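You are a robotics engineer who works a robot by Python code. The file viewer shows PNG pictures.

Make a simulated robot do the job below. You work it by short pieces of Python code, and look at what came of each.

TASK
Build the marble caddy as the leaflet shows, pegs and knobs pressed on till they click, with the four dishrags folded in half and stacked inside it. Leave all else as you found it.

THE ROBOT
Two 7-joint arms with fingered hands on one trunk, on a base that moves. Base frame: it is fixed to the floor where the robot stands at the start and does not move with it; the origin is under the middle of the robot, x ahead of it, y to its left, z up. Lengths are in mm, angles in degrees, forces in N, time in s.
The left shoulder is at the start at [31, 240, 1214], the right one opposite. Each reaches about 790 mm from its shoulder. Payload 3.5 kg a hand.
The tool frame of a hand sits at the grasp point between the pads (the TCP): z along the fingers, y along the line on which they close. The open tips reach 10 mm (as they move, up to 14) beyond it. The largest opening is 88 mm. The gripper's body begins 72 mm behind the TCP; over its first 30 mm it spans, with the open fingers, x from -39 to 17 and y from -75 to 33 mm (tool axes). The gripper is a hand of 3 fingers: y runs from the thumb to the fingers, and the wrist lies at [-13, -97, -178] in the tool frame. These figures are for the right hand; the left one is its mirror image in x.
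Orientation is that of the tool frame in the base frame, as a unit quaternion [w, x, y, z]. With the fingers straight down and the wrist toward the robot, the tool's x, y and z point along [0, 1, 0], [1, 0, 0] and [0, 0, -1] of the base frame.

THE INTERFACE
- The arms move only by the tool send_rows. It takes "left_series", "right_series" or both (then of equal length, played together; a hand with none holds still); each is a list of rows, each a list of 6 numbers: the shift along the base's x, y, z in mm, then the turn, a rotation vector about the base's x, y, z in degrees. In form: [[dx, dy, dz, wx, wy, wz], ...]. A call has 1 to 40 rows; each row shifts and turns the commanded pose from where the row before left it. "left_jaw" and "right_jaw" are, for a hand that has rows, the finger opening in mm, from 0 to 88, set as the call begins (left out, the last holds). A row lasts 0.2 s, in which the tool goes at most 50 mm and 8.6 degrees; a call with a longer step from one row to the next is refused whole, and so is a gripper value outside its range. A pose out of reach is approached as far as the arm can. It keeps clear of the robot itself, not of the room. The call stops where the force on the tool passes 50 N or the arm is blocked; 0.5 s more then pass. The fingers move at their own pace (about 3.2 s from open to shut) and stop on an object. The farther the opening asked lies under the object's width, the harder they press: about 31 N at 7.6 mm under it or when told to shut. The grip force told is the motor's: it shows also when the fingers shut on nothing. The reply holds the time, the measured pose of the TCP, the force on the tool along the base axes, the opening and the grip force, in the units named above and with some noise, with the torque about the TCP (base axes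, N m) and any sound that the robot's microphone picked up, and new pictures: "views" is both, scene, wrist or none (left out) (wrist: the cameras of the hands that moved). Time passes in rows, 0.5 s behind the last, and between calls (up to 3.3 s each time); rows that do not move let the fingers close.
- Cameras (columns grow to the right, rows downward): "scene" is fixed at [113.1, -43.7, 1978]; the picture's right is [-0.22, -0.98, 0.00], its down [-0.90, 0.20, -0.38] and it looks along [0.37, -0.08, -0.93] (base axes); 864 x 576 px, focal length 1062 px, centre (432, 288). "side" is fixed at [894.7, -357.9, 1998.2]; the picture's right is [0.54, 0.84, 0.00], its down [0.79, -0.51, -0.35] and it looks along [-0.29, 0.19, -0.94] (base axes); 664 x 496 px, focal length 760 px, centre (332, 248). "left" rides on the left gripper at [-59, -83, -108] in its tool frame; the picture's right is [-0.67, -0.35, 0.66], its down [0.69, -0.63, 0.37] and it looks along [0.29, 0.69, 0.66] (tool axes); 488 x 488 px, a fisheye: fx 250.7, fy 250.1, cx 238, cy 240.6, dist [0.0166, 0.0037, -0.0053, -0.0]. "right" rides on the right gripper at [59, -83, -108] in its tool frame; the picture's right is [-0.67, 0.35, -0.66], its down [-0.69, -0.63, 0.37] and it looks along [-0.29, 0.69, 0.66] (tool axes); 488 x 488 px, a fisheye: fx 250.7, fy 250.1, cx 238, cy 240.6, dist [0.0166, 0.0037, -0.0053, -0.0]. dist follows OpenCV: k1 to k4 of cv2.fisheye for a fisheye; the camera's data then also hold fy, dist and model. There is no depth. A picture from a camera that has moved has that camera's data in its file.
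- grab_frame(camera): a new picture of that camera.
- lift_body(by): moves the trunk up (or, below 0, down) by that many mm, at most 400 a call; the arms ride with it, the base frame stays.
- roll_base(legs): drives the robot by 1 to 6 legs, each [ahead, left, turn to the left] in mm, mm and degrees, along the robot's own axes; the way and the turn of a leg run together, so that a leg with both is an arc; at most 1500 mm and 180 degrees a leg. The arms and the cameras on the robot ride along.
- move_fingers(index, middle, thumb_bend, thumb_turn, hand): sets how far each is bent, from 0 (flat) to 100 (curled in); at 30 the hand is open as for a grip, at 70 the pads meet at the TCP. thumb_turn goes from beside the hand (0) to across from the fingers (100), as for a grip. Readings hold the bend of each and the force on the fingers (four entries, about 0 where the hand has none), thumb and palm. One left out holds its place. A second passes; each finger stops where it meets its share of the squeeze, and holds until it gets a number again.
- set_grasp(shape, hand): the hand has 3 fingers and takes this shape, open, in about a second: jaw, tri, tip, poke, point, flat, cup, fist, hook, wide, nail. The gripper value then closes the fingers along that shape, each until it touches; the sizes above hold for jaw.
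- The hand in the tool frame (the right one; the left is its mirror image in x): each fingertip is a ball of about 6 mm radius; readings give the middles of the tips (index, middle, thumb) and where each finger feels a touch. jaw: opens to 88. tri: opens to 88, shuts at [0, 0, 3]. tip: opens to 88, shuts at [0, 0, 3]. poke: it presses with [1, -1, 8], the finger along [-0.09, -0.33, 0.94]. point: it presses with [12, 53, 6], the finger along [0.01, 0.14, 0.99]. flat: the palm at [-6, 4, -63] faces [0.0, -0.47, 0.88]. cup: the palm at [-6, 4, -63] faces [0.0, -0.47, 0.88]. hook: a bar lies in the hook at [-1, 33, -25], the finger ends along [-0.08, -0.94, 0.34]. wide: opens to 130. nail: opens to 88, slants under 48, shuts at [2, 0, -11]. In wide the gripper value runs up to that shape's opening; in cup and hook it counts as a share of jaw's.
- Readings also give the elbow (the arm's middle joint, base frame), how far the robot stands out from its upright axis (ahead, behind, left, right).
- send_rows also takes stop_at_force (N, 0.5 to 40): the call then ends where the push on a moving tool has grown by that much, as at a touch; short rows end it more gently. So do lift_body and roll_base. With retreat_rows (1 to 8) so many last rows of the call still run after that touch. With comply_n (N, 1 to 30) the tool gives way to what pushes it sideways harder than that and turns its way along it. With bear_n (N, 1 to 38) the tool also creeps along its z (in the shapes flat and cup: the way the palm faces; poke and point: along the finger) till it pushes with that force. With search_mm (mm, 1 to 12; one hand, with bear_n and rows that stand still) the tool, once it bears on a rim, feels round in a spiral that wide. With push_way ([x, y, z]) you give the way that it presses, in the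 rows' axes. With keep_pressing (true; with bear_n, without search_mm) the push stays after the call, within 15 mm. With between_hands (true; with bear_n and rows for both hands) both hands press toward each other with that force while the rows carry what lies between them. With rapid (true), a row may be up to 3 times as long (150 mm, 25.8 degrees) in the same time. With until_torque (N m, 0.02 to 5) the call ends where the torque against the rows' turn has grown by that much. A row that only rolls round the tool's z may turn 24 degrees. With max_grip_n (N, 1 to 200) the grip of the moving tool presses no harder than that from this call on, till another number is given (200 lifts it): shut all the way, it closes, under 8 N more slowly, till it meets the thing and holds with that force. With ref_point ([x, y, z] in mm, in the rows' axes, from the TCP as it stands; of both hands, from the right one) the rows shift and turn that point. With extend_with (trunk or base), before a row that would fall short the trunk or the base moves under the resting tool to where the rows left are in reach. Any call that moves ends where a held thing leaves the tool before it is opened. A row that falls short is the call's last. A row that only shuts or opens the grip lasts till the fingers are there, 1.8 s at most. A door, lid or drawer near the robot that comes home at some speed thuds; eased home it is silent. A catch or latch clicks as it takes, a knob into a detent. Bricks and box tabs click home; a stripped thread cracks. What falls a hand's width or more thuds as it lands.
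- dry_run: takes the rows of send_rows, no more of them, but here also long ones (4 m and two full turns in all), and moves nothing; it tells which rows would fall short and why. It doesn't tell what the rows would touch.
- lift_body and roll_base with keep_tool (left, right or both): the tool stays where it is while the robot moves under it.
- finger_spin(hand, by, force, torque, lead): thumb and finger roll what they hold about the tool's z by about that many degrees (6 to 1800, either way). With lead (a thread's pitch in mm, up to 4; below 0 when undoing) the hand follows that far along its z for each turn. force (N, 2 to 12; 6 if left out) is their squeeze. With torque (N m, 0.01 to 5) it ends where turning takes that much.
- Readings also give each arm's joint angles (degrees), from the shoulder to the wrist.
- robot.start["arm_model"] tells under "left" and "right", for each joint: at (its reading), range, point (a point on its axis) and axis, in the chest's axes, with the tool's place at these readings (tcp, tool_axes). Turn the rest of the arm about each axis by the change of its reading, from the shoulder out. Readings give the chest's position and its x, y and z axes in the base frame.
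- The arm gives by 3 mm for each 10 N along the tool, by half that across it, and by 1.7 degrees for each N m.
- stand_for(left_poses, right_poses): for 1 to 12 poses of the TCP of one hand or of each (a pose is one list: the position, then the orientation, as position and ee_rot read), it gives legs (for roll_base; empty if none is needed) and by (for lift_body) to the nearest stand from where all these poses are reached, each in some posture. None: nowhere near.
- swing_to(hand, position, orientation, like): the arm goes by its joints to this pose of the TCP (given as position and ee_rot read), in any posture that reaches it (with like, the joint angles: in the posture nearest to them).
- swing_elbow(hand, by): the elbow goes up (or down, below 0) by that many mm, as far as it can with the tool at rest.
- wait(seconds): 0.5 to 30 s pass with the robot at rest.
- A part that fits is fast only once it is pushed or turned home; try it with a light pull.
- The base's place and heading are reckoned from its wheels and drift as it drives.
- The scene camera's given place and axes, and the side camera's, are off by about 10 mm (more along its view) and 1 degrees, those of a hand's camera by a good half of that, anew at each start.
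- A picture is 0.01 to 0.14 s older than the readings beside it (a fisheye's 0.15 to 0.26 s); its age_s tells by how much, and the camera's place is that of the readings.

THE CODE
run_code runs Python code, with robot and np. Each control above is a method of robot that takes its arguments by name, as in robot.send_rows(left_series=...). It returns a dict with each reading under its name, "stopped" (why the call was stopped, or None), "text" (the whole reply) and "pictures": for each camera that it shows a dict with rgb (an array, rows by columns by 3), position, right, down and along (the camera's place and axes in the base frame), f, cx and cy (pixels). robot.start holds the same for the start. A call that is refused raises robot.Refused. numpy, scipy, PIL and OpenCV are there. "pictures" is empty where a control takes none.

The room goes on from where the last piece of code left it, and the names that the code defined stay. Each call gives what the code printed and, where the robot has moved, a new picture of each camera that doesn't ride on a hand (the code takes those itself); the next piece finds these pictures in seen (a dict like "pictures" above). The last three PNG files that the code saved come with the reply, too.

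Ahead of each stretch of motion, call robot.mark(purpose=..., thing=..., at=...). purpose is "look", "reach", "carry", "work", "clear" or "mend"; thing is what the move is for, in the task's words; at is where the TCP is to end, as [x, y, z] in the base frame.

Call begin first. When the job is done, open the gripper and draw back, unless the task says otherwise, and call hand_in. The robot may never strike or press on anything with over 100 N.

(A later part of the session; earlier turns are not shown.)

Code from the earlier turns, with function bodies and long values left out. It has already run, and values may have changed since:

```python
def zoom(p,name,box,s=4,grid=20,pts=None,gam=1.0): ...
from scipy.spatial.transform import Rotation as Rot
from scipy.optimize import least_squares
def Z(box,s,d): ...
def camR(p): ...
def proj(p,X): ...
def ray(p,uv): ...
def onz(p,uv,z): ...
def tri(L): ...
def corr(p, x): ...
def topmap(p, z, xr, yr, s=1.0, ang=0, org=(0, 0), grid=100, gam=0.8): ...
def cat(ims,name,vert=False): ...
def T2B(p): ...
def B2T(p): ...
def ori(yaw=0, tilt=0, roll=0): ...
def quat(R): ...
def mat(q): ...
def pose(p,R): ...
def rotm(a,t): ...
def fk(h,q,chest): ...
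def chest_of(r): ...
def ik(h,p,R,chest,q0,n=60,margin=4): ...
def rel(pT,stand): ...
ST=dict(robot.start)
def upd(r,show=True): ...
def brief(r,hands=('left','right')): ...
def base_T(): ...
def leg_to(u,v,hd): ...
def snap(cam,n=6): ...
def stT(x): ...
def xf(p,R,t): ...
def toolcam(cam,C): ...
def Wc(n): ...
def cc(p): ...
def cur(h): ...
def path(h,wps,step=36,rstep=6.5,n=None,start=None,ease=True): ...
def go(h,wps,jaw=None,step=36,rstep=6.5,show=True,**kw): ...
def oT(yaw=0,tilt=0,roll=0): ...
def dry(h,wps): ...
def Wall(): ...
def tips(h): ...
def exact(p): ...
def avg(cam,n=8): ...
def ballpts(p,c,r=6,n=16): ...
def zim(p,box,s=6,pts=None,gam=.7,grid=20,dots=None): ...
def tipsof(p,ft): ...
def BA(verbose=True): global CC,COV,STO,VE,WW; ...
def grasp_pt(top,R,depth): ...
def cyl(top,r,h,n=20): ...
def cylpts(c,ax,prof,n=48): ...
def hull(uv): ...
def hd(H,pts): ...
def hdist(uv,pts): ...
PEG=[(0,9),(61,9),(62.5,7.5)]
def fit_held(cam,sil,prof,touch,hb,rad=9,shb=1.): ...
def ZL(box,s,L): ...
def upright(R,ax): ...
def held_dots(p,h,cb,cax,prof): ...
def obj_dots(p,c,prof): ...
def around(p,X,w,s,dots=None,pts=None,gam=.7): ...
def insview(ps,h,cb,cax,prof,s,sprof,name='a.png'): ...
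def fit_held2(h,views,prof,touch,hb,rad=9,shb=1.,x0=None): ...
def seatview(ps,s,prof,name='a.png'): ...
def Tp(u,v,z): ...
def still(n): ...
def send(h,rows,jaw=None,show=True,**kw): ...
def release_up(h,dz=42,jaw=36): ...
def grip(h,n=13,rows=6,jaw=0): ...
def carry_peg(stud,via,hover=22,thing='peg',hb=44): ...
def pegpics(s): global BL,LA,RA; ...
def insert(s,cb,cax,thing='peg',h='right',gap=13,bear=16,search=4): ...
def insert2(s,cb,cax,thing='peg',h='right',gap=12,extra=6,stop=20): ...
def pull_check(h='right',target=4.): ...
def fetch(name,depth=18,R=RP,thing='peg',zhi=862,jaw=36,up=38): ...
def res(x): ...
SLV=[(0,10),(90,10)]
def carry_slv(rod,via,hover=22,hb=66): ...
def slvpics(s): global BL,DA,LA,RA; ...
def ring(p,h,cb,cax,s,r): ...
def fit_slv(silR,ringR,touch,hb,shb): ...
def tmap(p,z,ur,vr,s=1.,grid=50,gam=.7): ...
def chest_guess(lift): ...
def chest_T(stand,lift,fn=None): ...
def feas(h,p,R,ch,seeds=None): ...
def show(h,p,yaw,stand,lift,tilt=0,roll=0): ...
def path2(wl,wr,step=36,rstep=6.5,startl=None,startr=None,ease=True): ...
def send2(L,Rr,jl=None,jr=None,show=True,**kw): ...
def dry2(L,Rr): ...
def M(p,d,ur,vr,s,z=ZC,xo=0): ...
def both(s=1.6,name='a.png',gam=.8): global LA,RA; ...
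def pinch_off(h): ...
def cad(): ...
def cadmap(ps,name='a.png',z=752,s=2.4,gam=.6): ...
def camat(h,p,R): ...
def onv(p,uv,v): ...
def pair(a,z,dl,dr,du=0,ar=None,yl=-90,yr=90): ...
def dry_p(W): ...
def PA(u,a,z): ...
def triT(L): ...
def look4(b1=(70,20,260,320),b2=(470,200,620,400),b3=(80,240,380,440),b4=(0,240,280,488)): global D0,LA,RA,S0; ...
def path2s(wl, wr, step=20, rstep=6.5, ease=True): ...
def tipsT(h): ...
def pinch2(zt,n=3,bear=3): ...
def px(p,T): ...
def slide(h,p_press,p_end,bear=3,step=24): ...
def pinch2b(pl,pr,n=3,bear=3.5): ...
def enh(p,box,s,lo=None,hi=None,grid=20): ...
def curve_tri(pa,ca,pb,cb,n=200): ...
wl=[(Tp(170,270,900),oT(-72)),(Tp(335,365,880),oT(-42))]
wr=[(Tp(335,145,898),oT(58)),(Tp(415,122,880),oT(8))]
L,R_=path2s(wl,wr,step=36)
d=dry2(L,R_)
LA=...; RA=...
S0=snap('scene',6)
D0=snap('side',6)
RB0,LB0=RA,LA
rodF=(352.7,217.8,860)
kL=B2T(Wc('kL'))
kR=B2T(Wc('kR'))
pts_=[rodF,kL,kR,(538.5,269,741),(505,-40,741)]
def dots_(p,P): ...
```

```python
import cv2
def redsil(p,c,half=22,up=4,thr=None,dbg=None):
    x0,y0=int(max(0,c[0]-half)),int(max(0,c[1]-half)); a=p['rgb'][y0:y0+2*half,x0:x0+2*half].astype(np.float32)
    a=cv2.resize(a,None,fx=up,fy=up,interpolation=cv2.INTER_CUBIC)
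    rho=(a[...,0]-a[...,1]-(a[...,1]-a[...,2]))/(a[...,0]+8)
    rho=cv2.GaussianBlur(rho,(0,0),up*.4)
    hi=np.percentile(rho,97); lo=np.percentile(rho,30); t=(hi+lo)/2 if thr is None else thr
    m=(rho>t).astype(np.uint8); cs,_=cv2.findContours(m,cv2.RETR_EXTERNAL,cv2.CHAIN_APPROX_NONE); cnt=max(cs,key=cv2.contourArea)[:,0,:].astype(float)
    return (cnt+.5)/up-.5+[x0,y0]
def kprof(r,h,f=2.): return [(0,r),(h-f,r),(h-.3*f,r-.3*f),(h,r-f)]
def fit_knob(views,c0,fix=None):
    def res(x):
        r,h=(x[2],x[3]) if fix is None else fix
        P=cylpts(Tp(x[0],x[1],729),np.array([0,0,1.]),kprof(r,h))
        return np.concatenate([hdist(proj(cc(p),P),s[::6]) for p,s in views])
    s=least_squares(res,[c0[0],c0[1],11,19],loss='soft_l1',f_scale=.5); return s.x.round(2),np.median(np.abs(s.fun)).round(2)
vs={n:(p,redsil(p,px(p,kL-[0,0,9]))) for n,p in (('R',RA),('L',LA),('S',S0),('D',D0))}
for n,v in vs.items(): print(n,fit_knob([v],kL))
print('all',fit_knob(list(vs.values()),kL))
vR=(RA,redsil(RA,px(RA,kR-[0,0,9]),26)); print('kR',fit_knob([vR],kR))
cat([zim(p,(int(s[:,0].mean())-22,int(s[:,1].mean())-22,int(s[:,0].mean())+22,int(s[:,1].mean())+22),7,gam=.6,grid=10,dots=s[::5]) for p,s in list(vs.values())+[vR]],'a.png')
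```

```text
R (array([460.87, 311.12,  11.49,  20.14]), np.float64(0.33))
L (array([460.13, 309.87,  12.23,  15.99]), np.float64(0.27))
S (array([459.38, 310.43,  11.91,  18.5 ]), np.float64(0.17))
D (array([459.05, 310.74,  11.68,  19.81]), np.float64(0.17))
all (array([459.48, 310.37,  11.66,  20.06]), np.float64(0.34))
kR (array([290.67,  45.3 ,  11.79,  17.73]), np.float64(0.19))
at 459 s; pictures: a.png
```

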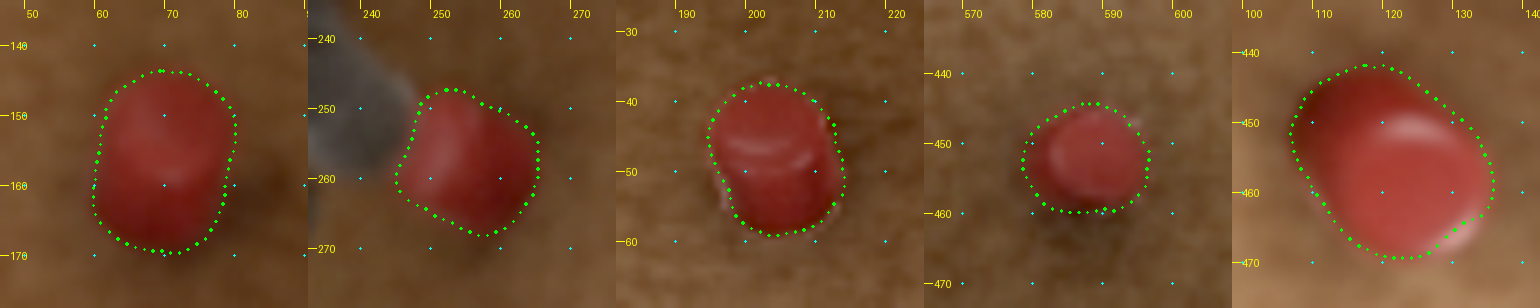

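```python
RBAR=oT(-6.26); RKL=oT(-40)
gB=Tp(522.9,116.5,739)-RBAR@np.array([-1,0,0]); gK=Tp(459.5,310.3,741.5)-RKL@np.array([1,.5,0])
wl=[(gK+Tp(-35,15,0)-Tp(0,0,0)+[0,0,85],RKL),(gK+[0,0,45],RKL),(gK+[0,0,30],RKL)]
wr=[(gB+Tp(-30,1,0)-Tp(0,0,0)+[0,0,85],oT(-4)),(gB+[0,0,42],RBAR),(gB+[0,0,22],RBAR)]
L,R_=path2s(wl,wr,step=30)
print(len(L)); d=dry2(L,R_); print(d)
print(robot.dry_run(left_series=L+[[0,0,-30,0,0,0]],right_series=R_+[[0,0,-24,0,0,0]])['text'][:300])
if 'every row' in d[0]:
    robot.mark(purpose='reach',thing='dark bar (right hand) and red knob (left hand)',at=gB.round().tolist())
    r=send2(L,R_,36,36)
    RA=snap('right',6); LA=snap('left',6)
    BARP=[(539.8,270.7,739),(506,-37.6,739)]+[tuple(np.array([522.9,116.5,739])+a*np.array([.109,.994,0])+b*np.array([.994,-.109,0])) for a in np.arange(-160,161,20) for b in (-12,12)]
    cat([zim(LA,(170,200,330,360),5.2,gam=.6,dots=proj(cc(LA),cylpts(Tp(459.5,310.3,729),np.array([0,0,1.]),[(0,11.3),(17,11.3)],24))),zim(RA,(0,0,488,488),1.7,gam=.55,grid=50,dots=dots_(RA,BARP))],'a.png')
    print(tipsT('left'),tipsT('right'))
```

```text
8
['every row is in reach', 'left fingertips at the last pose, as now bent (base frame): [[1037.0, 25.0, 766.0], [1049.0, 32.0, 767.0], [1013.0, 74.0, 767.0]]']
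every row is in reach
left fingertips at the last pose, as now bent (base frame): [[1037.0, 25.0, 736.0], [1049.0, 32.0, 737.0], [1013.0, 74.0, 737.0]]
right fingertips at the last pose, as now bent (base frame): [[1056.0, -160.0, 732.0], [1050.0, -172.0, 732.0], [1003.0, -141.0, 733.0]]
t 461.8 stopped: None ["left joints allow a turn about the tool's z of: [20.0, -60.0]", "right joints allow a turn about the tool's z of: [50.0, -40.0]"]
  left pos [1028.0, 50.2, 770.5] T [459.5 309.8 770.5] F [1.6, 1.6, -2.2] M [-0.3, 0.18, -0.18] gap 37.1 grip 0.2
  right pos [1028.7, -152.1, 759.2] T [523.6 118.  759.2] F [2.1, -0.1, 0.3] M [-0.02, 0.31, -0.13] gap 33.7 grip 0.1
  elbows [173. 570. 919.] [152.  42. 871.] q [110.6, 19.9, -56.8, 45.7, 89.7, -72.9, 27.8] [91.3, 43.8, -30.4, 55.9, 66.9, -88.3, 53.0]
[[474.4 290.5 766.9]
 [484.1 301.7 767.4]
 [440.8 325.9 768.4]] [[548.1 120.2 755.6]
 [546.  106.2 755.6]
 [499.3 121.1 756.3]]
at 462 s; pictures: scene, side, a.png
```

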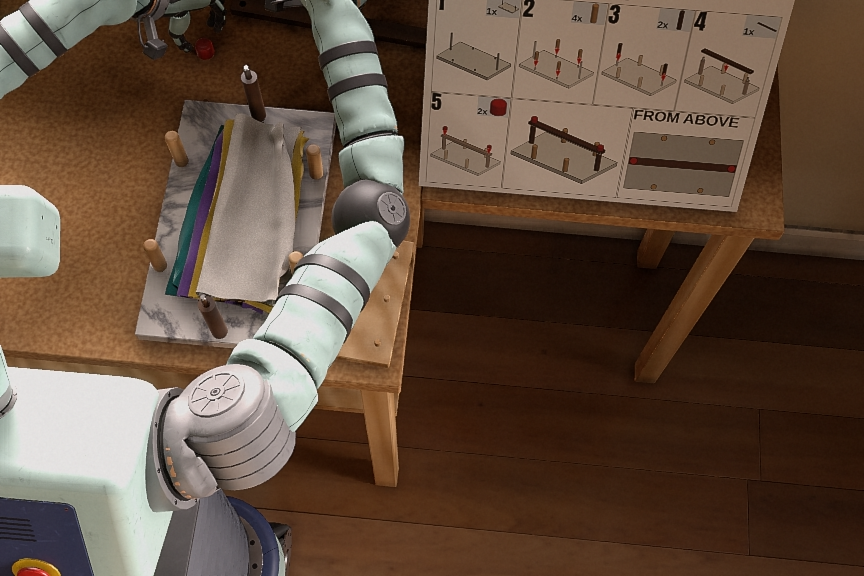

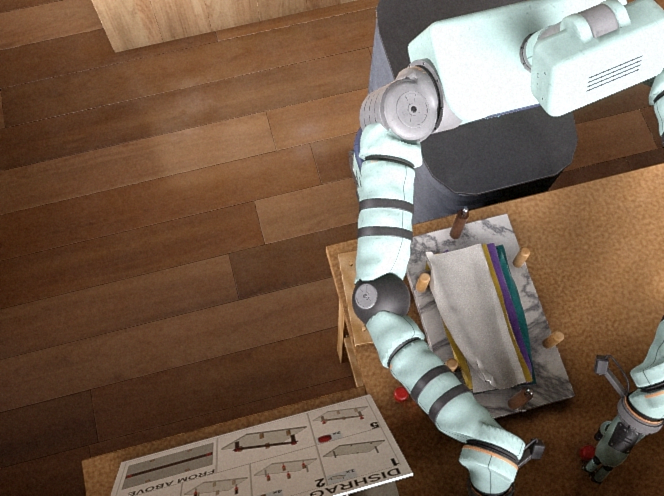

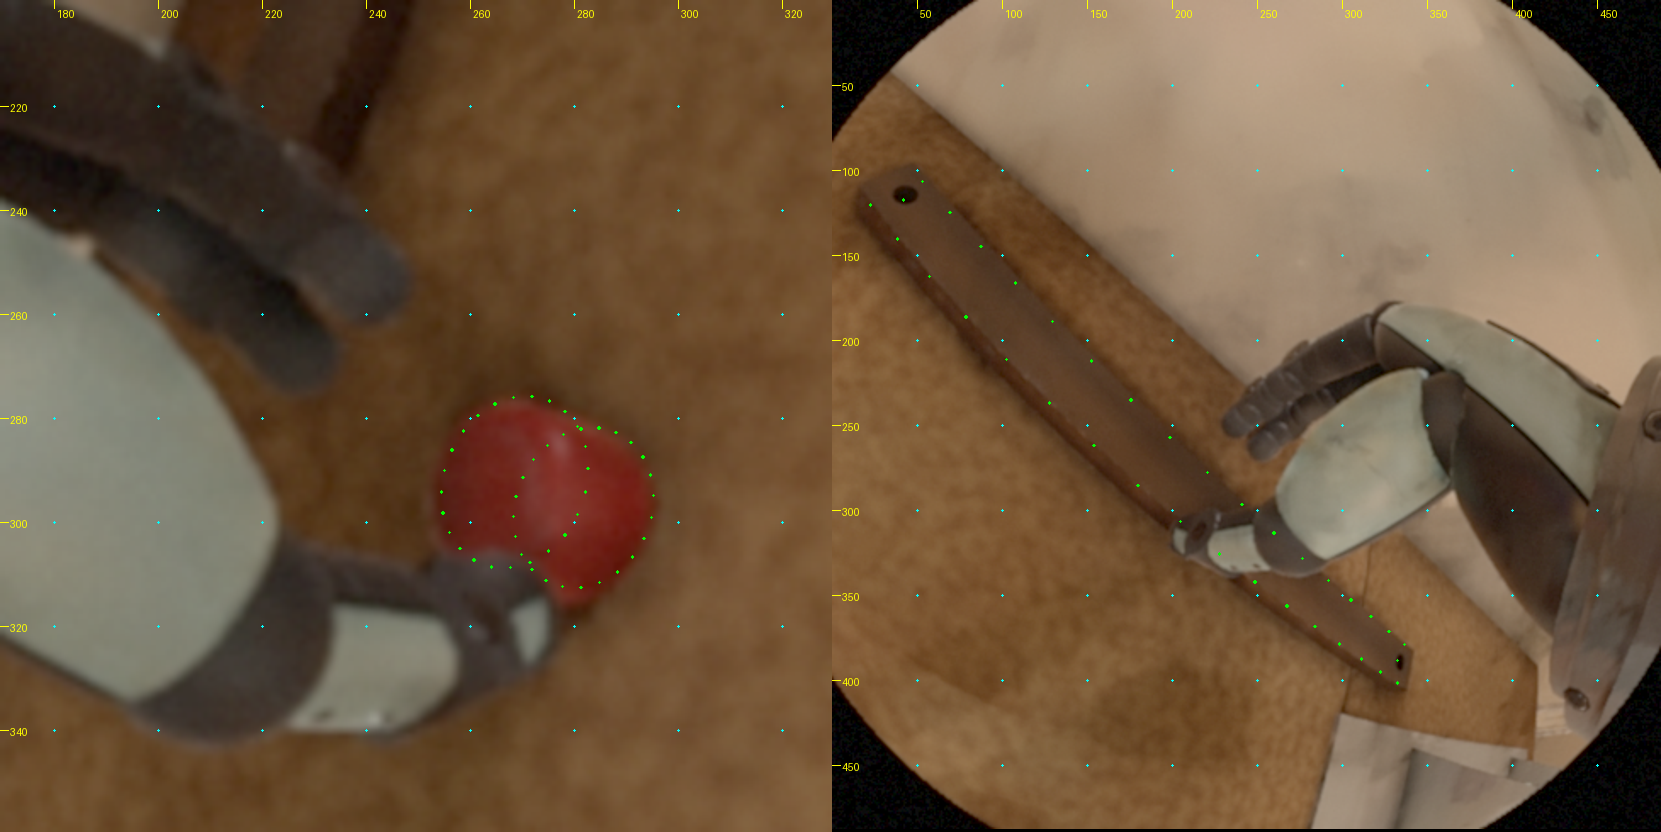

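```python
def darkc(p,c,half=12,up=6,frac=.5,ret=False):
    x0,y0=int(c[0])-half,int(c[1])-half; a=p['rgb'][y0:y0+2*half+1,x0:x0+2*half+1].astype(np.float32)[...,0]
    a=cv2.resize(a,None,fx=up,fy=up,interpolation=cv2.INTER_CUBIC); n=a.shape[0]
    yy,xx=np.mgrid[:n,:n]; inner=np.hypot(xx-n/2,yy-n/2)<n*.25
    lo=a[inner].min(); j=np.unravel_index(np.argmin(np.where(inner,a,999)),a.shape); hi=np.median(a)
    m=(a<lo+frac*(hi-lo)).astype(np.uint8); k,lab=cv2.connectedComponents(m); m=(lab==lab[j]).astype(np.uint8)
    cs,_=cv2.findContours(m,cv2.RETR_EXTERNAL,cv2.CHAIN_APPROX_NONE); e=cv2.fitEllipse(max(cs,key=len))
    c=(np.array(e[0])+.5)/up-.5+[x0,y0]
    return (c,np.array(e[1])/up) if ret else c
h1,e1=darkc(RA,(42,114),14,ret=True); h2,e2=darkc(RA,(333,388),8,ret=True); print(h1,e1,h2,e2)
for z in (738,739,740,741):
    a=B2T(onz(cc(RA),h1,z)); b=B2T(onz(cc(RA),h2,z)); print(z,a.round(1),b.round(1),np.linalg.norm(a-b).round(1),((a+b)/2).round(1),np.degrees(np.arctan2(a[0]-b[0],a[1]-b[1])).round(2))
print(triT([(RA,h1),(RB0,darkc(RB0,(137,159),7))]),triT([(RA,h2),(RB0,darkc(RB0,(266,349),5))]))
s=redsil(LA,(274,295),32); s2=s[~((s[:,0]<281)&(s[:,1]>300))]
print(fit_knob([(LA,s2)],kL))
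print('hole dia',[np.linalg.norm(onz(cc(RA),h1+d,739)-onz(cc(RA),h1-d,739)).round(1) for d in (np.array([e1.max()/2,0]),np.array([0,e1.min()/2]))])
cat([zim(RA,(10,85,80,155),8,gam=.5,grid=10,dots=[h1]),zim(RA,(310,365,356,411),12,gam=.5,grid=10,dots=[h2]),zim(LA,(240,260,310,330),8,gam=.6,grid=10,dots=s2[::6])],'a.png')
print(Rot.from_matrix(cur('right')[1]@RBAR.T).as_rotvec(degrees=True).round(2),Rot.from_matrix(cur('left')[1]@RKL.T).as_rotvec(degrees=True).round(2))
```

```text
[ 42.8  114.27] [10.5 14.4] [333.85 389.41] [4.42 9.41]
738 [542.8 273.  738. ] [506.1 -43.3 738. ] 318.4 [524.5 114.8 738. ] 6.63
739 [542.1 272.2 739. ] [505.6 -41.5 739. ] 315.8 [523.9 115.4 739. ] 6.63
740 [541.3 271.5 740. ] [505.2 -39.7 740. ] 313.2 [523.2 115.9 740. ] 6.63
741 [540.6 270.7 741. ] [504.7 -37.9 741. ] 310.6 [522.6 116.4 741. ] 6.63
(array([540.3, 270.7, 740.5]), [[-0.4, 0.8], [0.3, -0.3]]) (array([504.1, -36.7, 741.3]), [[-0.4, 0.3], [0.3, -0.2]])
(array([460.03, 311.48,  12.11,  18.27]), np.float64(0.25))
hole dia [np.float64(9.7), np.float64(9.8)]
[ 0.16 -0.03 -0.35] [ 0.08  0.14 -0.12]
at 462 s; pictures: a.png
```

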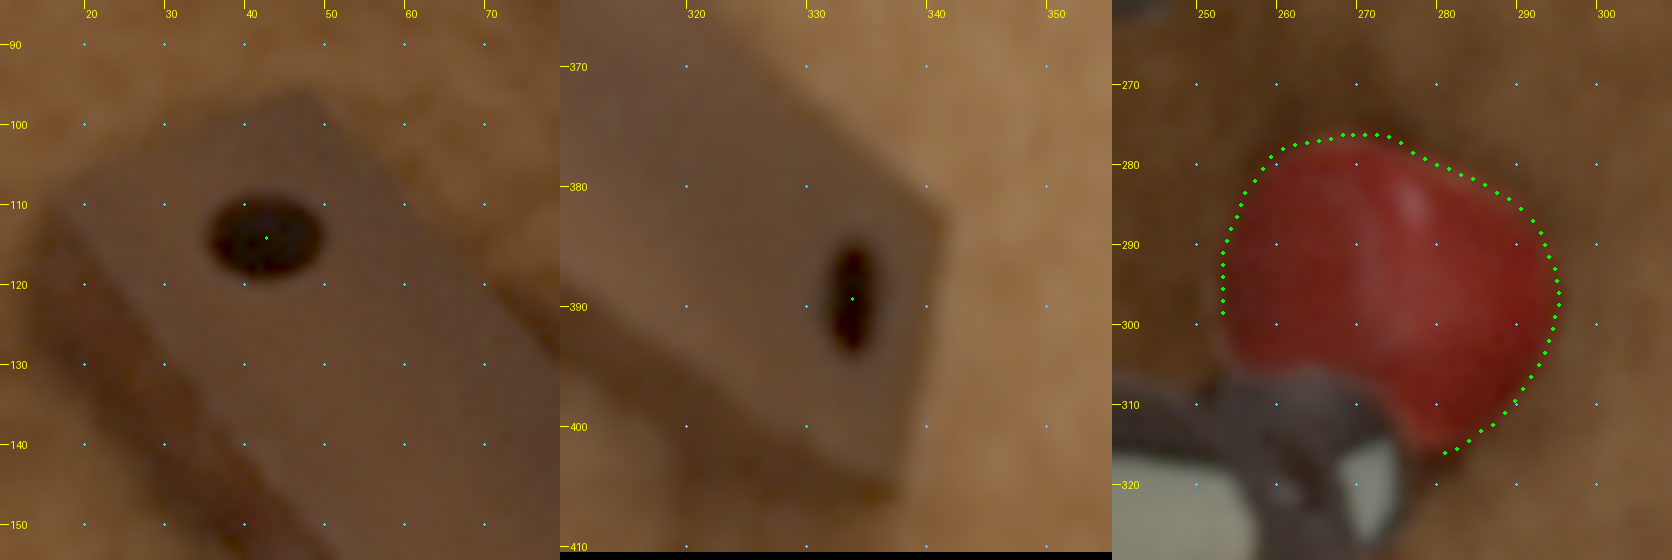

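```python
RBAR=oT(-6.6)
gB=Tp(522.6,116.4,739.3)-RBAR@np.array([-1,0,0]); gK=Tp(460,311,741.5)-RKL@np.array([1,.5,0])
L,R_=path2s([(gK,RKL)],[(gB,RBAR)],step=8)
r=send2(L,R_,stop_at_force=8)
print(gK-cur('left')[0],gB-cur('right')[0]); print(tipsT('left'),tipsT('right'),ST.get('right_touch'),ST.get('left_touch'),ST['right_finger forces'])
```

```text
t 463.8 stopped: None ["left joints allow a turn about the tool's z of: [20.0, -60.0]", "right joints allow a turn about the tool's z of: [50.0, -40.0]"]
  left pos [1026.9, 50.8, 741.4] T [458.2 310.1 741.4] F [1.9, 1.2, -0.3] M [-0.08, 0.11, -0.21] gap 37.1 grip 0.1
  right pos [1027.5, -152.7, 739.9] T [522.7 117.  739.9] F [2.3, -0.8, 2.2] M [0.21, 0.42, -0.37] gap 35.7 grip 0.0
  elbows [172. 574. 902.] [148.  40. 861.] q [107.5, 19.7, -57.6, 46.9, 86.5, -69.5, 28.0] [89.3, 43.4, -30.7, 56.0, 65.5, -85.7, 52.5]
[0.87 0.23 0.1 ] [ 0.14  0.33 -0.6 ]
[[474.5 291.3 738.7]
 [483.  302.1 738.5]
 [439.5 326.  739.1]] [[546.7 119.8 736.8]
 [545.1 105.3 736.3]
 [498.4 120.2 736.9]] [None, [-6.6, 23.3, 9.8], [3.2, -28.1, 9.8]] [[-8.2, 25.1, 10.7], None, None] [0.0, 1.0, 0.0, 0.1, 0.7, 0.0]
at 464 s; pictures: scene, side
```

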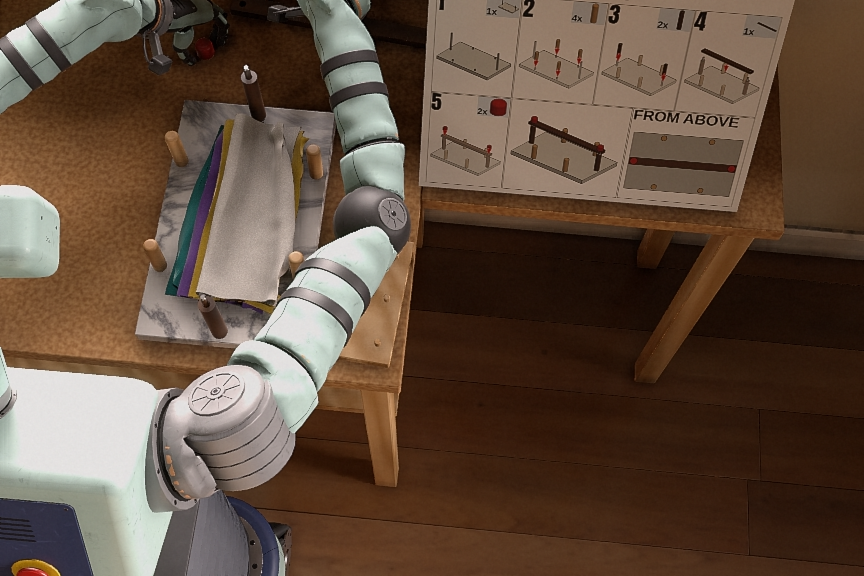

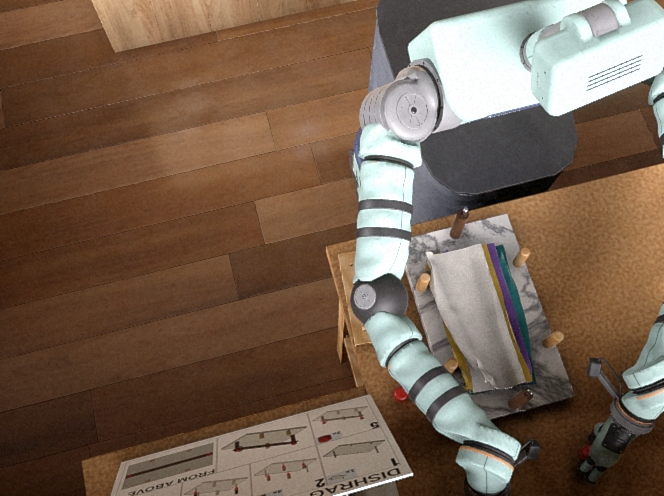

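```python
dl=(gK-cur('left')[0])*[1,1,0]*.7
L=[[float(dl[0]),float(dl[1]),2.0,0,0,0]]+still(6); R_=[[0,0,.9,0,0,0]]+still(6)
r=send2(L,R_,0,0,max_grip_n=15)
for h in ('left','right'): print(h,ST[h+'_touch'],ST[h+'_finger forces'],ST[h+'_fingertips'])
RA=snap('right',6); LA=snap('left',6)
cat([zim(LA,(170,200,330,360),5.2,gam=.6),zim(RA,(0,0,488,488),1.7,gam=.55,grid=50,dots=dots_(RA,[(540.6,270.7,741),(504.7,-37.9,741)]))],'a.png')
```

```text
t 465.6 stopped: None ["left joints allow a turn about the tool's z of: [20.0, -60.0]", "right joints allow a turn about the tool's z of: [50.0, -40.0]"]
  left pos [1027.8, 50.8, 743.2] T [459.1 310.3 743.2] F [-0.1, 2.2, -0.5] M [-0.37, -0.05, -0.13] gap 15.6 grip 12.1
  right pos [1027.4, -152.8, 739.8] T [522.6 116.9 739.8] F [1.8, -1.2, 0.7] M [0.04, 0.32, -0.33] gap 19.4 grip 14.9
  elbows [172. 574. 903.] [149.  39. 861.] q [107.8, 19.7, -57.5, 46.7, 86.8, -69.7, 27.8] [89.3, 43.5, -30.7, 56.3, 65.6, -85.9, 52.7]
left [[-4.0, 9.6, 3.2], [5.8, 7.5, 1.5], [-0.7, -12.3, 1.3]] [7.3, 3.0, 0.1, 0.0, 10.3, 0.0] [[-4.9, 13.5, 4.1], [10.0, 11.2, 3.1], [0.8, -15.8, 2.1]]
right [[4.9, 12.4, 2.7], [-9.7, 12.1, 2.8], [0.2, -14.4, 1.5]] [10.4, 4.7, 0.0, 0.0, 14.8, 0.1] [[5.1, 14.0, 3.3], [-9.9, 15.6, 2.6], [-0.7, -17.2, 1.6]]
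at 466 s; pictures: scene, side, a.png
```

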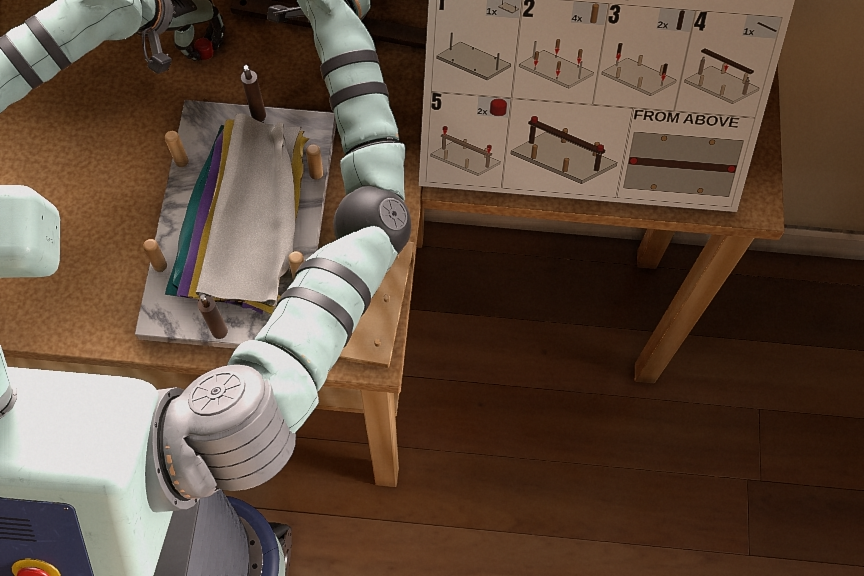

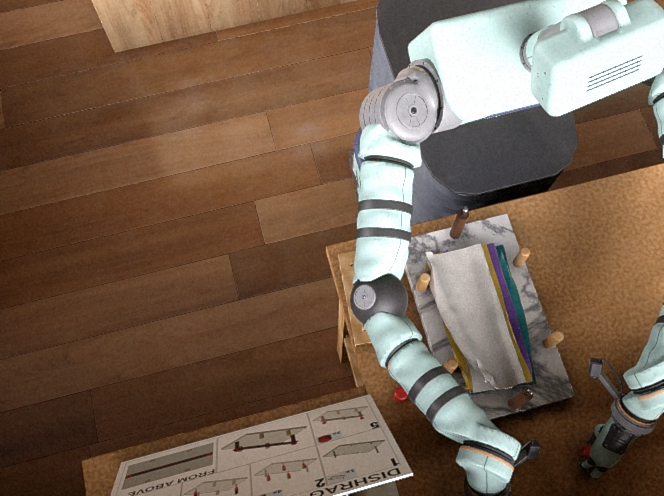

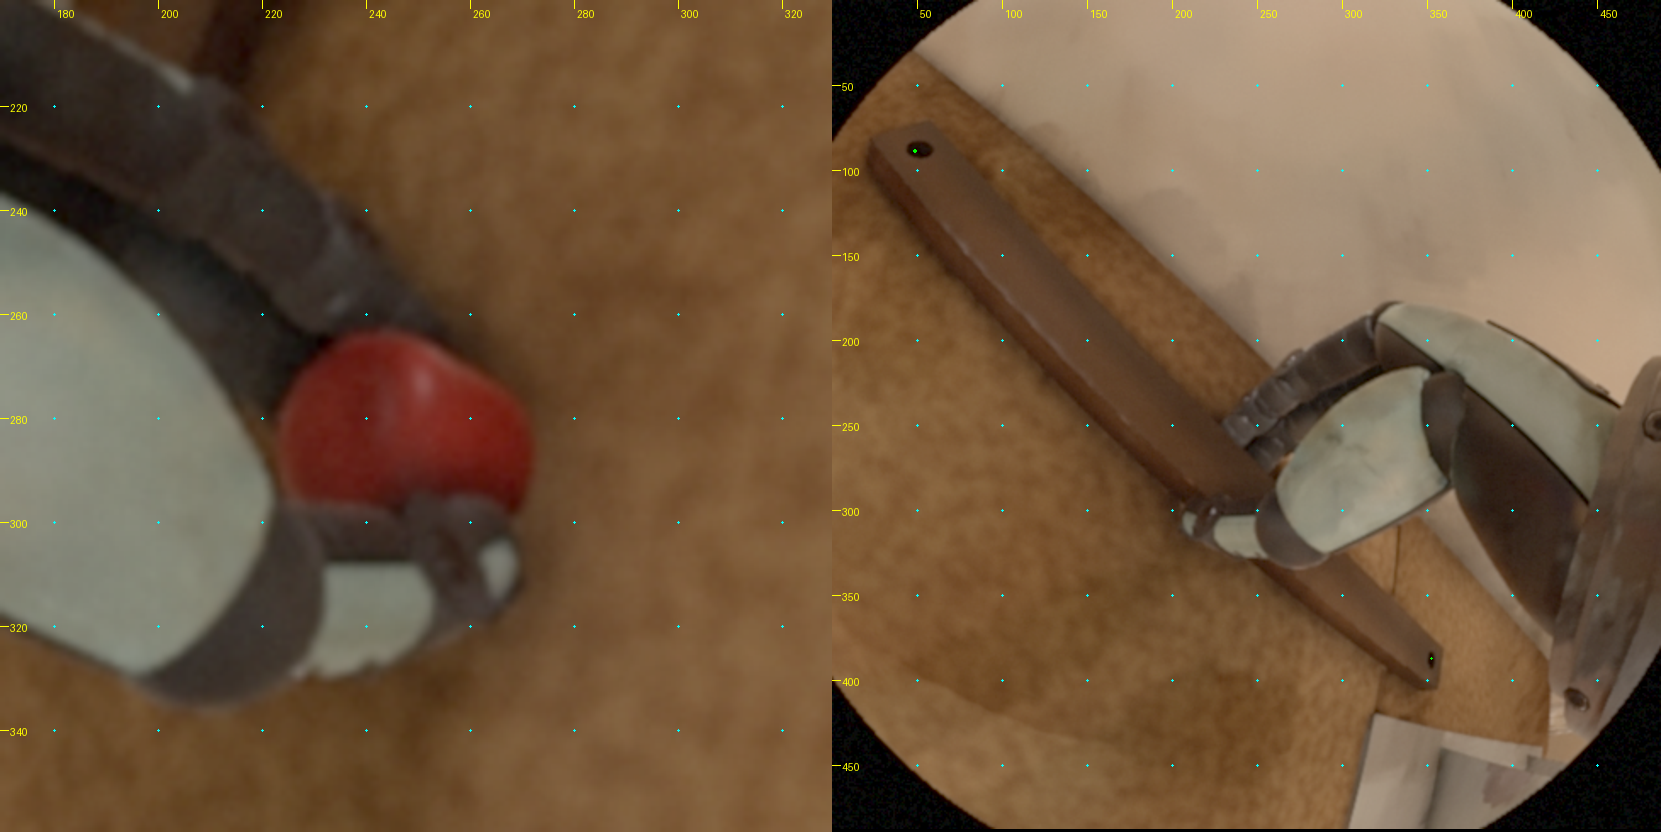

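```python
pl0,pr0=B2T(cur('left')[0]),B2T(cur('right')[0])
wl=[(Tp(pl0[0],pl0[1],765),RKL),(Tp(420,360,835),oT(-42)),(Tp(330,440,880),oT(-48)),(Tp(260,470,892),oT(-54)),(Tp(215,455,895),oT(-62))]
wr=[(Tp(pr0[0],pr0[1]+1,762),RBAR),(Tp(515,165,835),RBAR),(Tp(478,214,890),oT(-3)),(Tp(400,224,903),oT(32)),(Tp(300,221,900),oT(72))]
L,R_=path2s(wl,wr,step=30,rstep=6)
def roll(h,rows):
    p,R=cur(h); out=[(p,R)]
    for r_ in rows:
        p=p+r_[:3]; R=Rot.from_rotvec(r_[3:],degrees=True).as_matrix()@R; out.append((p,R))
    return out
def segd(P,a,b):
    P=np.atleast_2d(P); t=np.clip((P-a)@(b-a)/((b-a)@(b-a)),0,1); return np.linalg.norm(P-a-np.outer(t,b-a),axis=1)
HPTS=np.array([[0,0,8],[0,20,0],[0,-20,0],[0,40,-35],[0,-40,-35],[0,25,-75],[0,-30,-80],[10,-60,-130],[-59,-83,-108]],float)
for i,((a,Ra),(b,Rb)) in enumerate(zip(roll('left',L),roll('right',R_))):
    e1,e2=B2T(b+Rb@[167,0,4]),B2T(b+Rb@[-169,0,4]); Hl=np.array([B2T(a+Ra@x) for x in HPTS]); Hr=np.array([B2T(b+Rb@(x*[-1,1,1])) for x in HPTS])
    rod=np.array([[352.7,217.8,z] for z in range(760,861,10)])
    print(i,B2T(b).round(),'ends',e1.round(),e2.round(),'bar-lefthand',segd(Hl,e1,e2).min().round(),'bar-rod',segd(rod,e1,e2).min().round(),'hands-rod',min(np.linalg.norm(Hr[:,None]-rod,axis=2).min(),np.linalg.norm(Hl[:,None]-rod,axis=2).min()).round())
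print(len(L),dry2(L,R_))
```

```text
0 [523. 117. 740.] ends [542. 283. 736.] [503. -51. 735.] bar-lefthand 67.0 bar-rod 182.0 hands-rod 100.0
1 [523. 117. 753.] ends [542. 283. 749.] [503. -51. 748.] bar-lefthand 67.0 bar-rod 181.0 hands-rod 100.0
2 [522. 120. 774.] ends [542. 286. 770.] [503. -47. 770.] bar-lefthand 67.0 bar-rod 180.0 hands-rod 101.0
3 [521. 133. 797.] ends [540. 299. 793.] [502. -35. 793.] bar-lefthand 74.0 bar-rod 177.0 hands-rod 105.0
4 [518. 150. 818.] ends [538. 316. 814.] [499. -17. 814.] bar-lefthand 83.0 bar-rod 172.0 hands-rod 112.0
5 [515. 166. 836.] ends [534. 332. 832.] [495.  -2. 832.] bar-lefthand 93.0 bar-rod 167.0 hands-rod 121.0
6 [509. 178. 851.] ends [528. 344. 847.] [490.  10. 847.] bar-lefthand 103.0 bar-rod 160.0 hands-rod 125.0
7 [501. 190. 866.] ends [518. 356. 862.] [484.  22. 862.] bar-lefthand 114.0 bar-rod 151.0 hands-rod 118.0
8 [492. 201. 878.] ends [507. 368. 874.] [478.  33. 874.] bar-lefthand 125.0 bar-rod 141.0 hands-rod 114.0
9 [483. 210. 887.] ends [494. 377. 883.] [472.  41. 883.] bar-lefthand 133.0 bar-rod 133.0 hands-rod 110.0
10 [475. 216. 891.] ends [482. 383. 887.] [468.  47. 887.] bar-lefthand 137.0 bar-rod 125.0 hands-rod 106.0
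11 [465. 220. 895.] ends [462. 387. 891.] [468.  51. 891.] bar-lefthand 132.0 bar-rod 116.0 hands-rod 99.0
12 [453. 222. 897.] ends [436. 388. 893.] [471.  54. 893.] bar-lefthand 121.0 bar-rod 106.0 hands-rod 89.0
13 [440. 223. 900.] ends [405. 386. 896.] [477.  58. 896.] bar-lefthand 107.0 bar-rod 94.0 hands-rod 79.0
14 [427. 223. 902.] ends [372. 381. 898.] [482.  64. 898.] bar-lefthand 94.0 bar-rod 81.0 hands-rod 69.0
15 [413. 224. 903.] ends [340. 374. 899.] [487.  72. 899.] bar-lefthand 86.0 bar-rod 69.0 hands-rod 60.0
16 [400. 224. 903.] ends [312. 366. 899.] [490.  81. 899.] bar-lefthand 82.0 bar-rod 58.0 hands-rod 53.0
17 [387. 224. 903.] ends [286. 357. 899.] [490.  90. 899.] bar-lefthand 84.0 bar-rod 50.0 hands-rod 47.0
18 [374. 225. 903.] ends [260. 347. 899.] [489. 101. 899.] bar-lefthand 91.0 bar-rod 44.0 hands-rod 41.0
19 [360. 225. 903.] ends [236. 335. 899.] [487. 112. 899.] bar-lefthand 102.0 bar-rod 40.0 hands-rod 36.0
20 [347. 224. 903.] ends [212. 323. 899.] [483. 125. 899.] bar-lefthand 117.0 bar-rod 39.0 hands-rod 36.0
21 [333. 224. 902.] ends [189. 309. 898.] [478. 137. 898.] bar-lefthand 134.0 bar-rod 38.0 hands-rod 40.0
22 [319. 223. 901.] ends [168. 294. 897.] [472. 151. 897.] bar-lefthand 152.0 bar-rod 39.0 hands-rod 48.0
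23 [307. 222. 901.] ends [150. 280. 897.] [465. 163. 897.] bar-lefthand 165.0 bar-rod 39.0 hands-rod 57.0
24 [300. 221. 900.] ends [141. 273. 896.] [461. 169. 896.] bar-lefthand 172.0 bar-rod 38.0 hands-rod 62.0
24 ['every row is in reach', 'left fingertips at the last pose, as now bent (base frame): [[839.0, 251.0, 891.0], [853.0, 255.0, 892.0], [839.0, 280.0, 893.0]]']
at 466 s; pictures: scene, side
```

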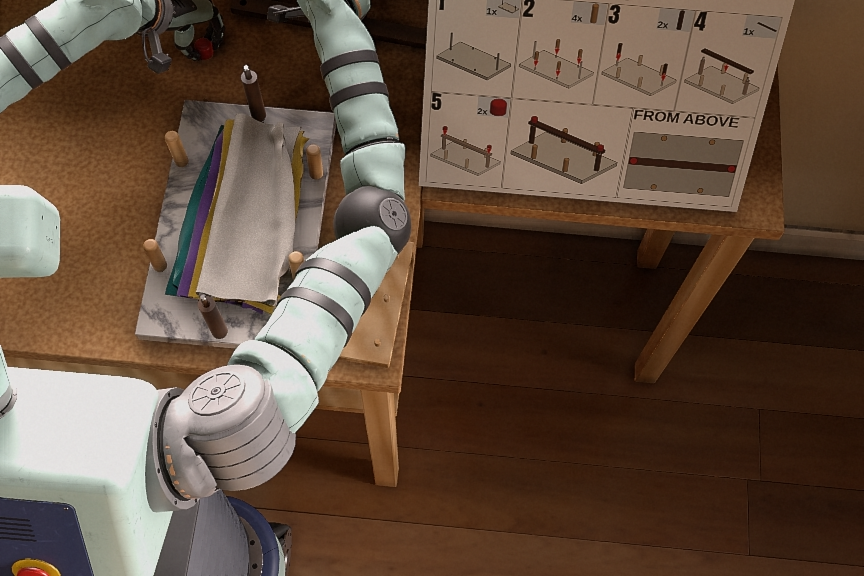

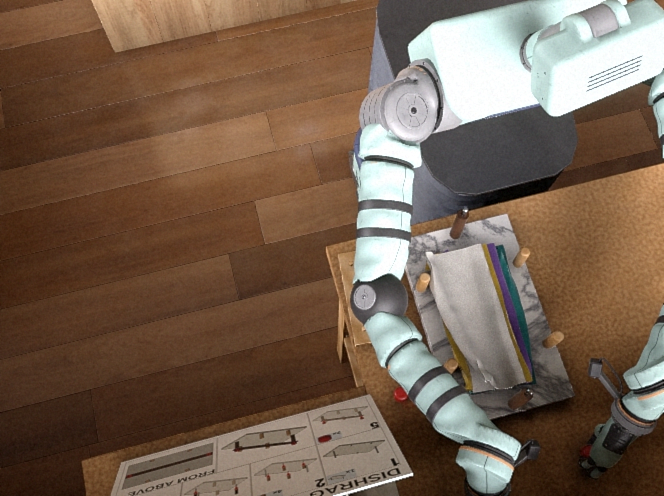

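```python
hA0=(darkc(RA,(51,87),14),darkc(RA,(352,387),8)); print(hA0)
robot.mark(purpose='carry',thing='dark bar (right hand) and red knob (left hand)',at=Tp(300,221,900).round().tolist())
L,R_=path2s(wl[:1],wr[:1],step=12)
r=send2(L,R_,show=False); print(r['stopped'])
RA=snap('right',3); hA1=(darkc(RA,(51,87),14),darkc(RA,(352,387),8)); print(hA1,ST['right_touch'],ST['left_touch'])
if not r['stopped'] and max(np.abs(hA1[i]-hA0[i]).max() for i in (0,1))<3.5:
    L,R_=path2s(wl[1:],wr[1:],step=30,rstep=6)
    r=send2(L,R_)
    RA=snap('right',6); LA=snap('left',6)
cat([zim(LA,(0,0,488,488),1.7,gam=.6,grid=50),zim(RA,(0,0,488,488),1.7,gam=.55,grid=50,dots=hA0)],'a.png')
```

```text
(array([51.29, 87.62]), array([352.28, 388.1 ]))
None
(array([51.36, 85.01]), array([350.02, 387.88])) [[5.1, 12.2, 3.1], [-10.0, 12.0, 3.0], [0.2, -14.4, 2.0]] [[-3.6, 9.6, 3.1], [6.4, 8.5, 2.4], [-0.6, -13.1, 1.9]]
t 472.4 stopped: None ["left joints allow a turn about the tool's z of: [60.0, -120.0]", "right joints allow a turn about the tool's z of: [160.0, -30.0]"]
  left pos [841.5, 264.7, 895.1] T [215.  454.9 895.1] F [-0.5, 0.7, -2.4] M [-0.32, 0.0, -0.14] gap 14.6 grip 15.2
  right pos [849.2, 16.2, 900.3] T [300.4 221.4 900.3] F [0.1, 0.3, -1.2] M [0.03, -0.01, -0.28] gap 19.4 grip 15.3
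  elbows [107. 804. 971.] [126. -14. 880.] q [104.9, 67.8, -44.5, 120.9, 122.9, -89.3, 44.7] [86.9, 53.8, -13.5, 97.7, 135.3, -125.1, 29.1]
at 472 s; pictures: scene, side, a.png
```

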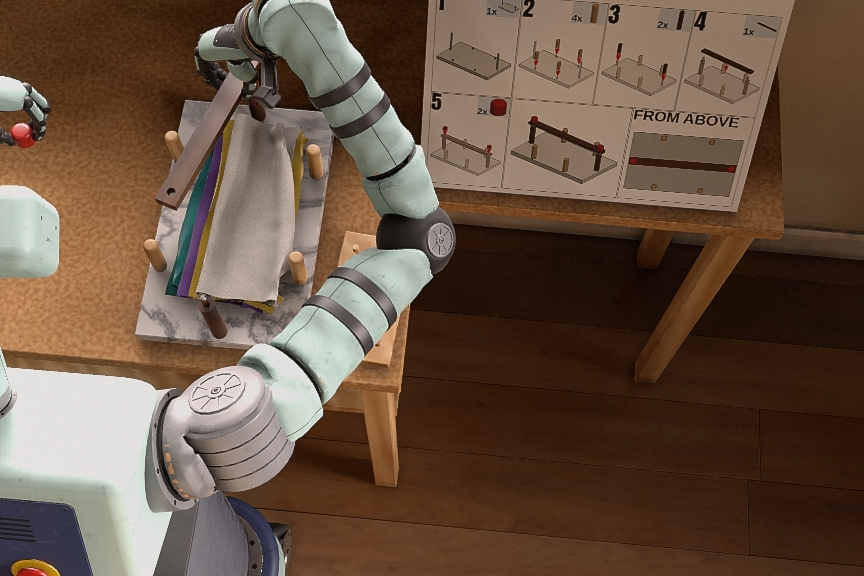

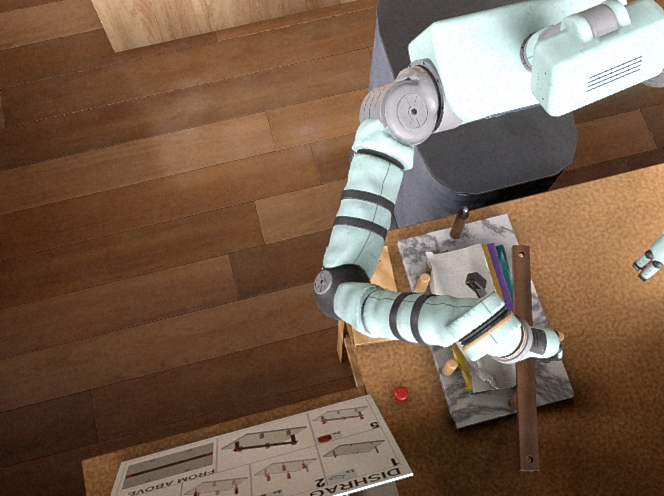

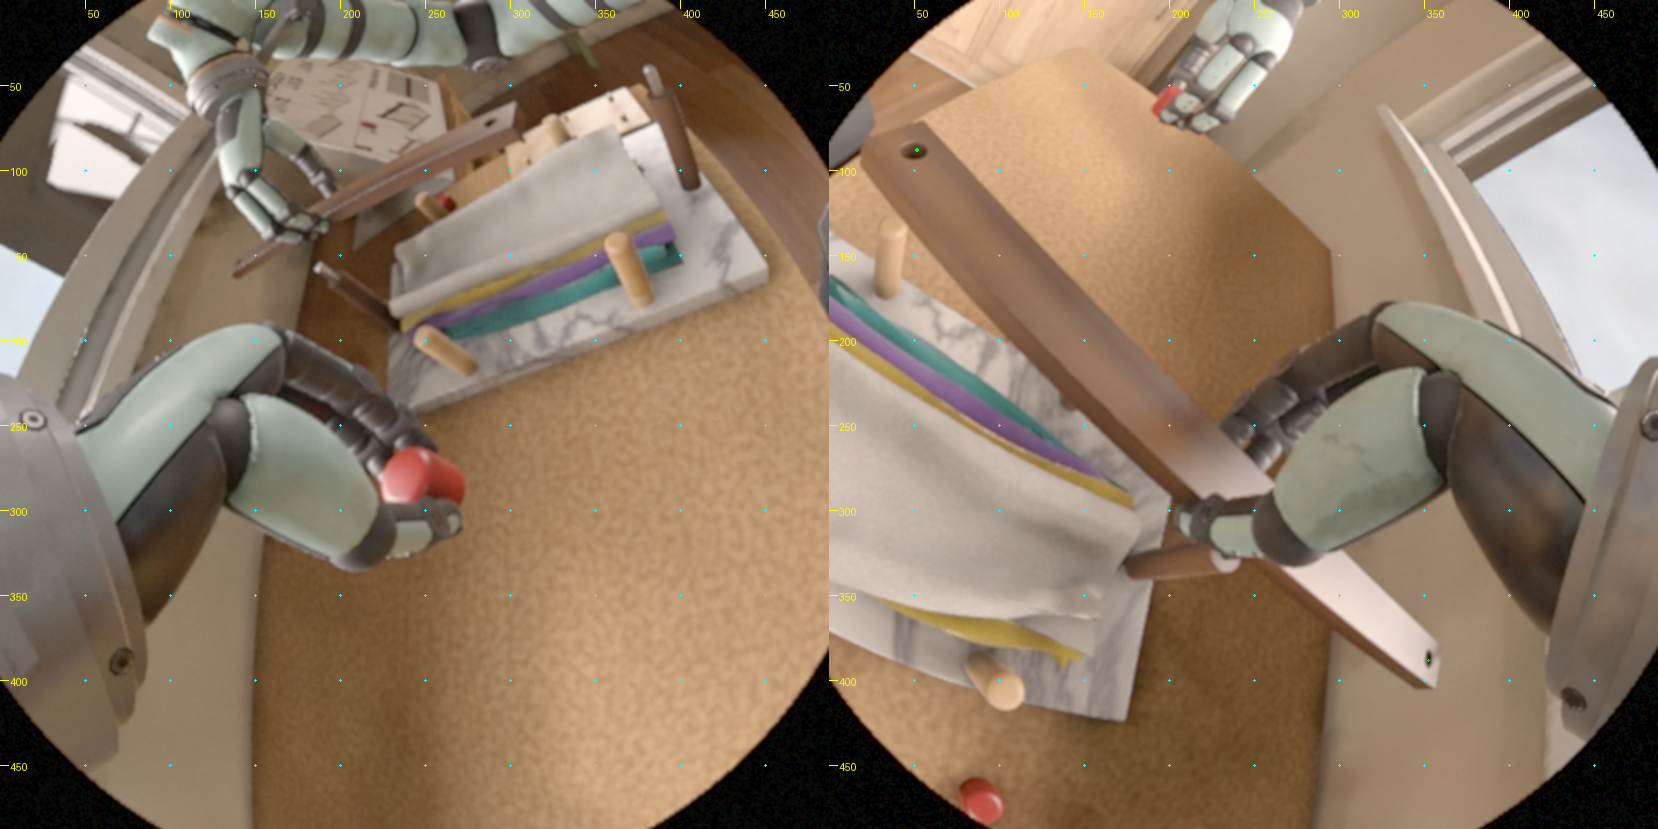

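```python
S0=snap('scene',8); D0=snap('side',8); RA=snap('right',8); LA=snap('left',8)
hR1,hR2=darkc(RA,(50,88),13),darkc(RA,(353,387),7)
hD1,hD2=darkc(D0,(521,254),5),darkc(D0,(530,459),5); hS1=darkc(S0,(171,191),7); hL1=darkc(LA,(288,72),7)
print(hR1,hR2,hD1,hD2,hS1,hL1)
def Z(p,c,half,s,dots=None,gam=.6): return zim(p,(int(c[0])-half,int(c[1])-half,int(c[0])+half,int(c[1])+half),s,gam=gam,grid=10,dots=dots if dots is not None else [c])
cat([Z(RA,hR1,24,6),Z(RA,hR2,16,9),Z(D0,hD1,12,12),Z(D0,hD2,12,12),Z(S0,hS1,18,8),Z(LA,hL1,18,8)],'a.png')
t,R=cur('right')
X1=tri([(cc(RA),hR1),(cc(D0),hD1),(cc(S0),hS1),(cc(LA),hL1)]); X2=tri([(cc(RA),hR2),(cc(D0),hD2)])
print(triT([(RA,hR1),(D0,hD1),(S0,hS1),(LA,hL1)]),triT([(RA,hR2),(D0,hD2)]))
print('tool',(R.T@(X1-t)).round(1),(R.T@(X2-t)).round(1),np.linalg.norm(X1-X2).round(1))
print('hole spacing side',[np.linalg.norm(onz(cc(D0),hD1,z)-onz(cc(D0),hD2,z)).round(1) for z in (899,901,903)])
```

```text
[50.58 89.09] [352.72 387.19] [522.32 252.8 ] [530.86 458.89] [170.32 190.51] [287.76  72.09]
(array([153.6, 269.1, 900.2]), [[-2.0, -1.4], [-0.1, 2.0], [-1.4, -0.6], [1.5, -1.0]]) (array([447. , 172. , 904.7]), [[0.3, -1.2], [-0.8, 0.2]])
tool [154.3  -0.5  -0.5] [-154.7   -1.2   -3.9] 309.1
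hole spacing side [np.float64(312.0), np.float64(311.5), np.float64(310.9)]
at 472 s; pictures: a.png
```

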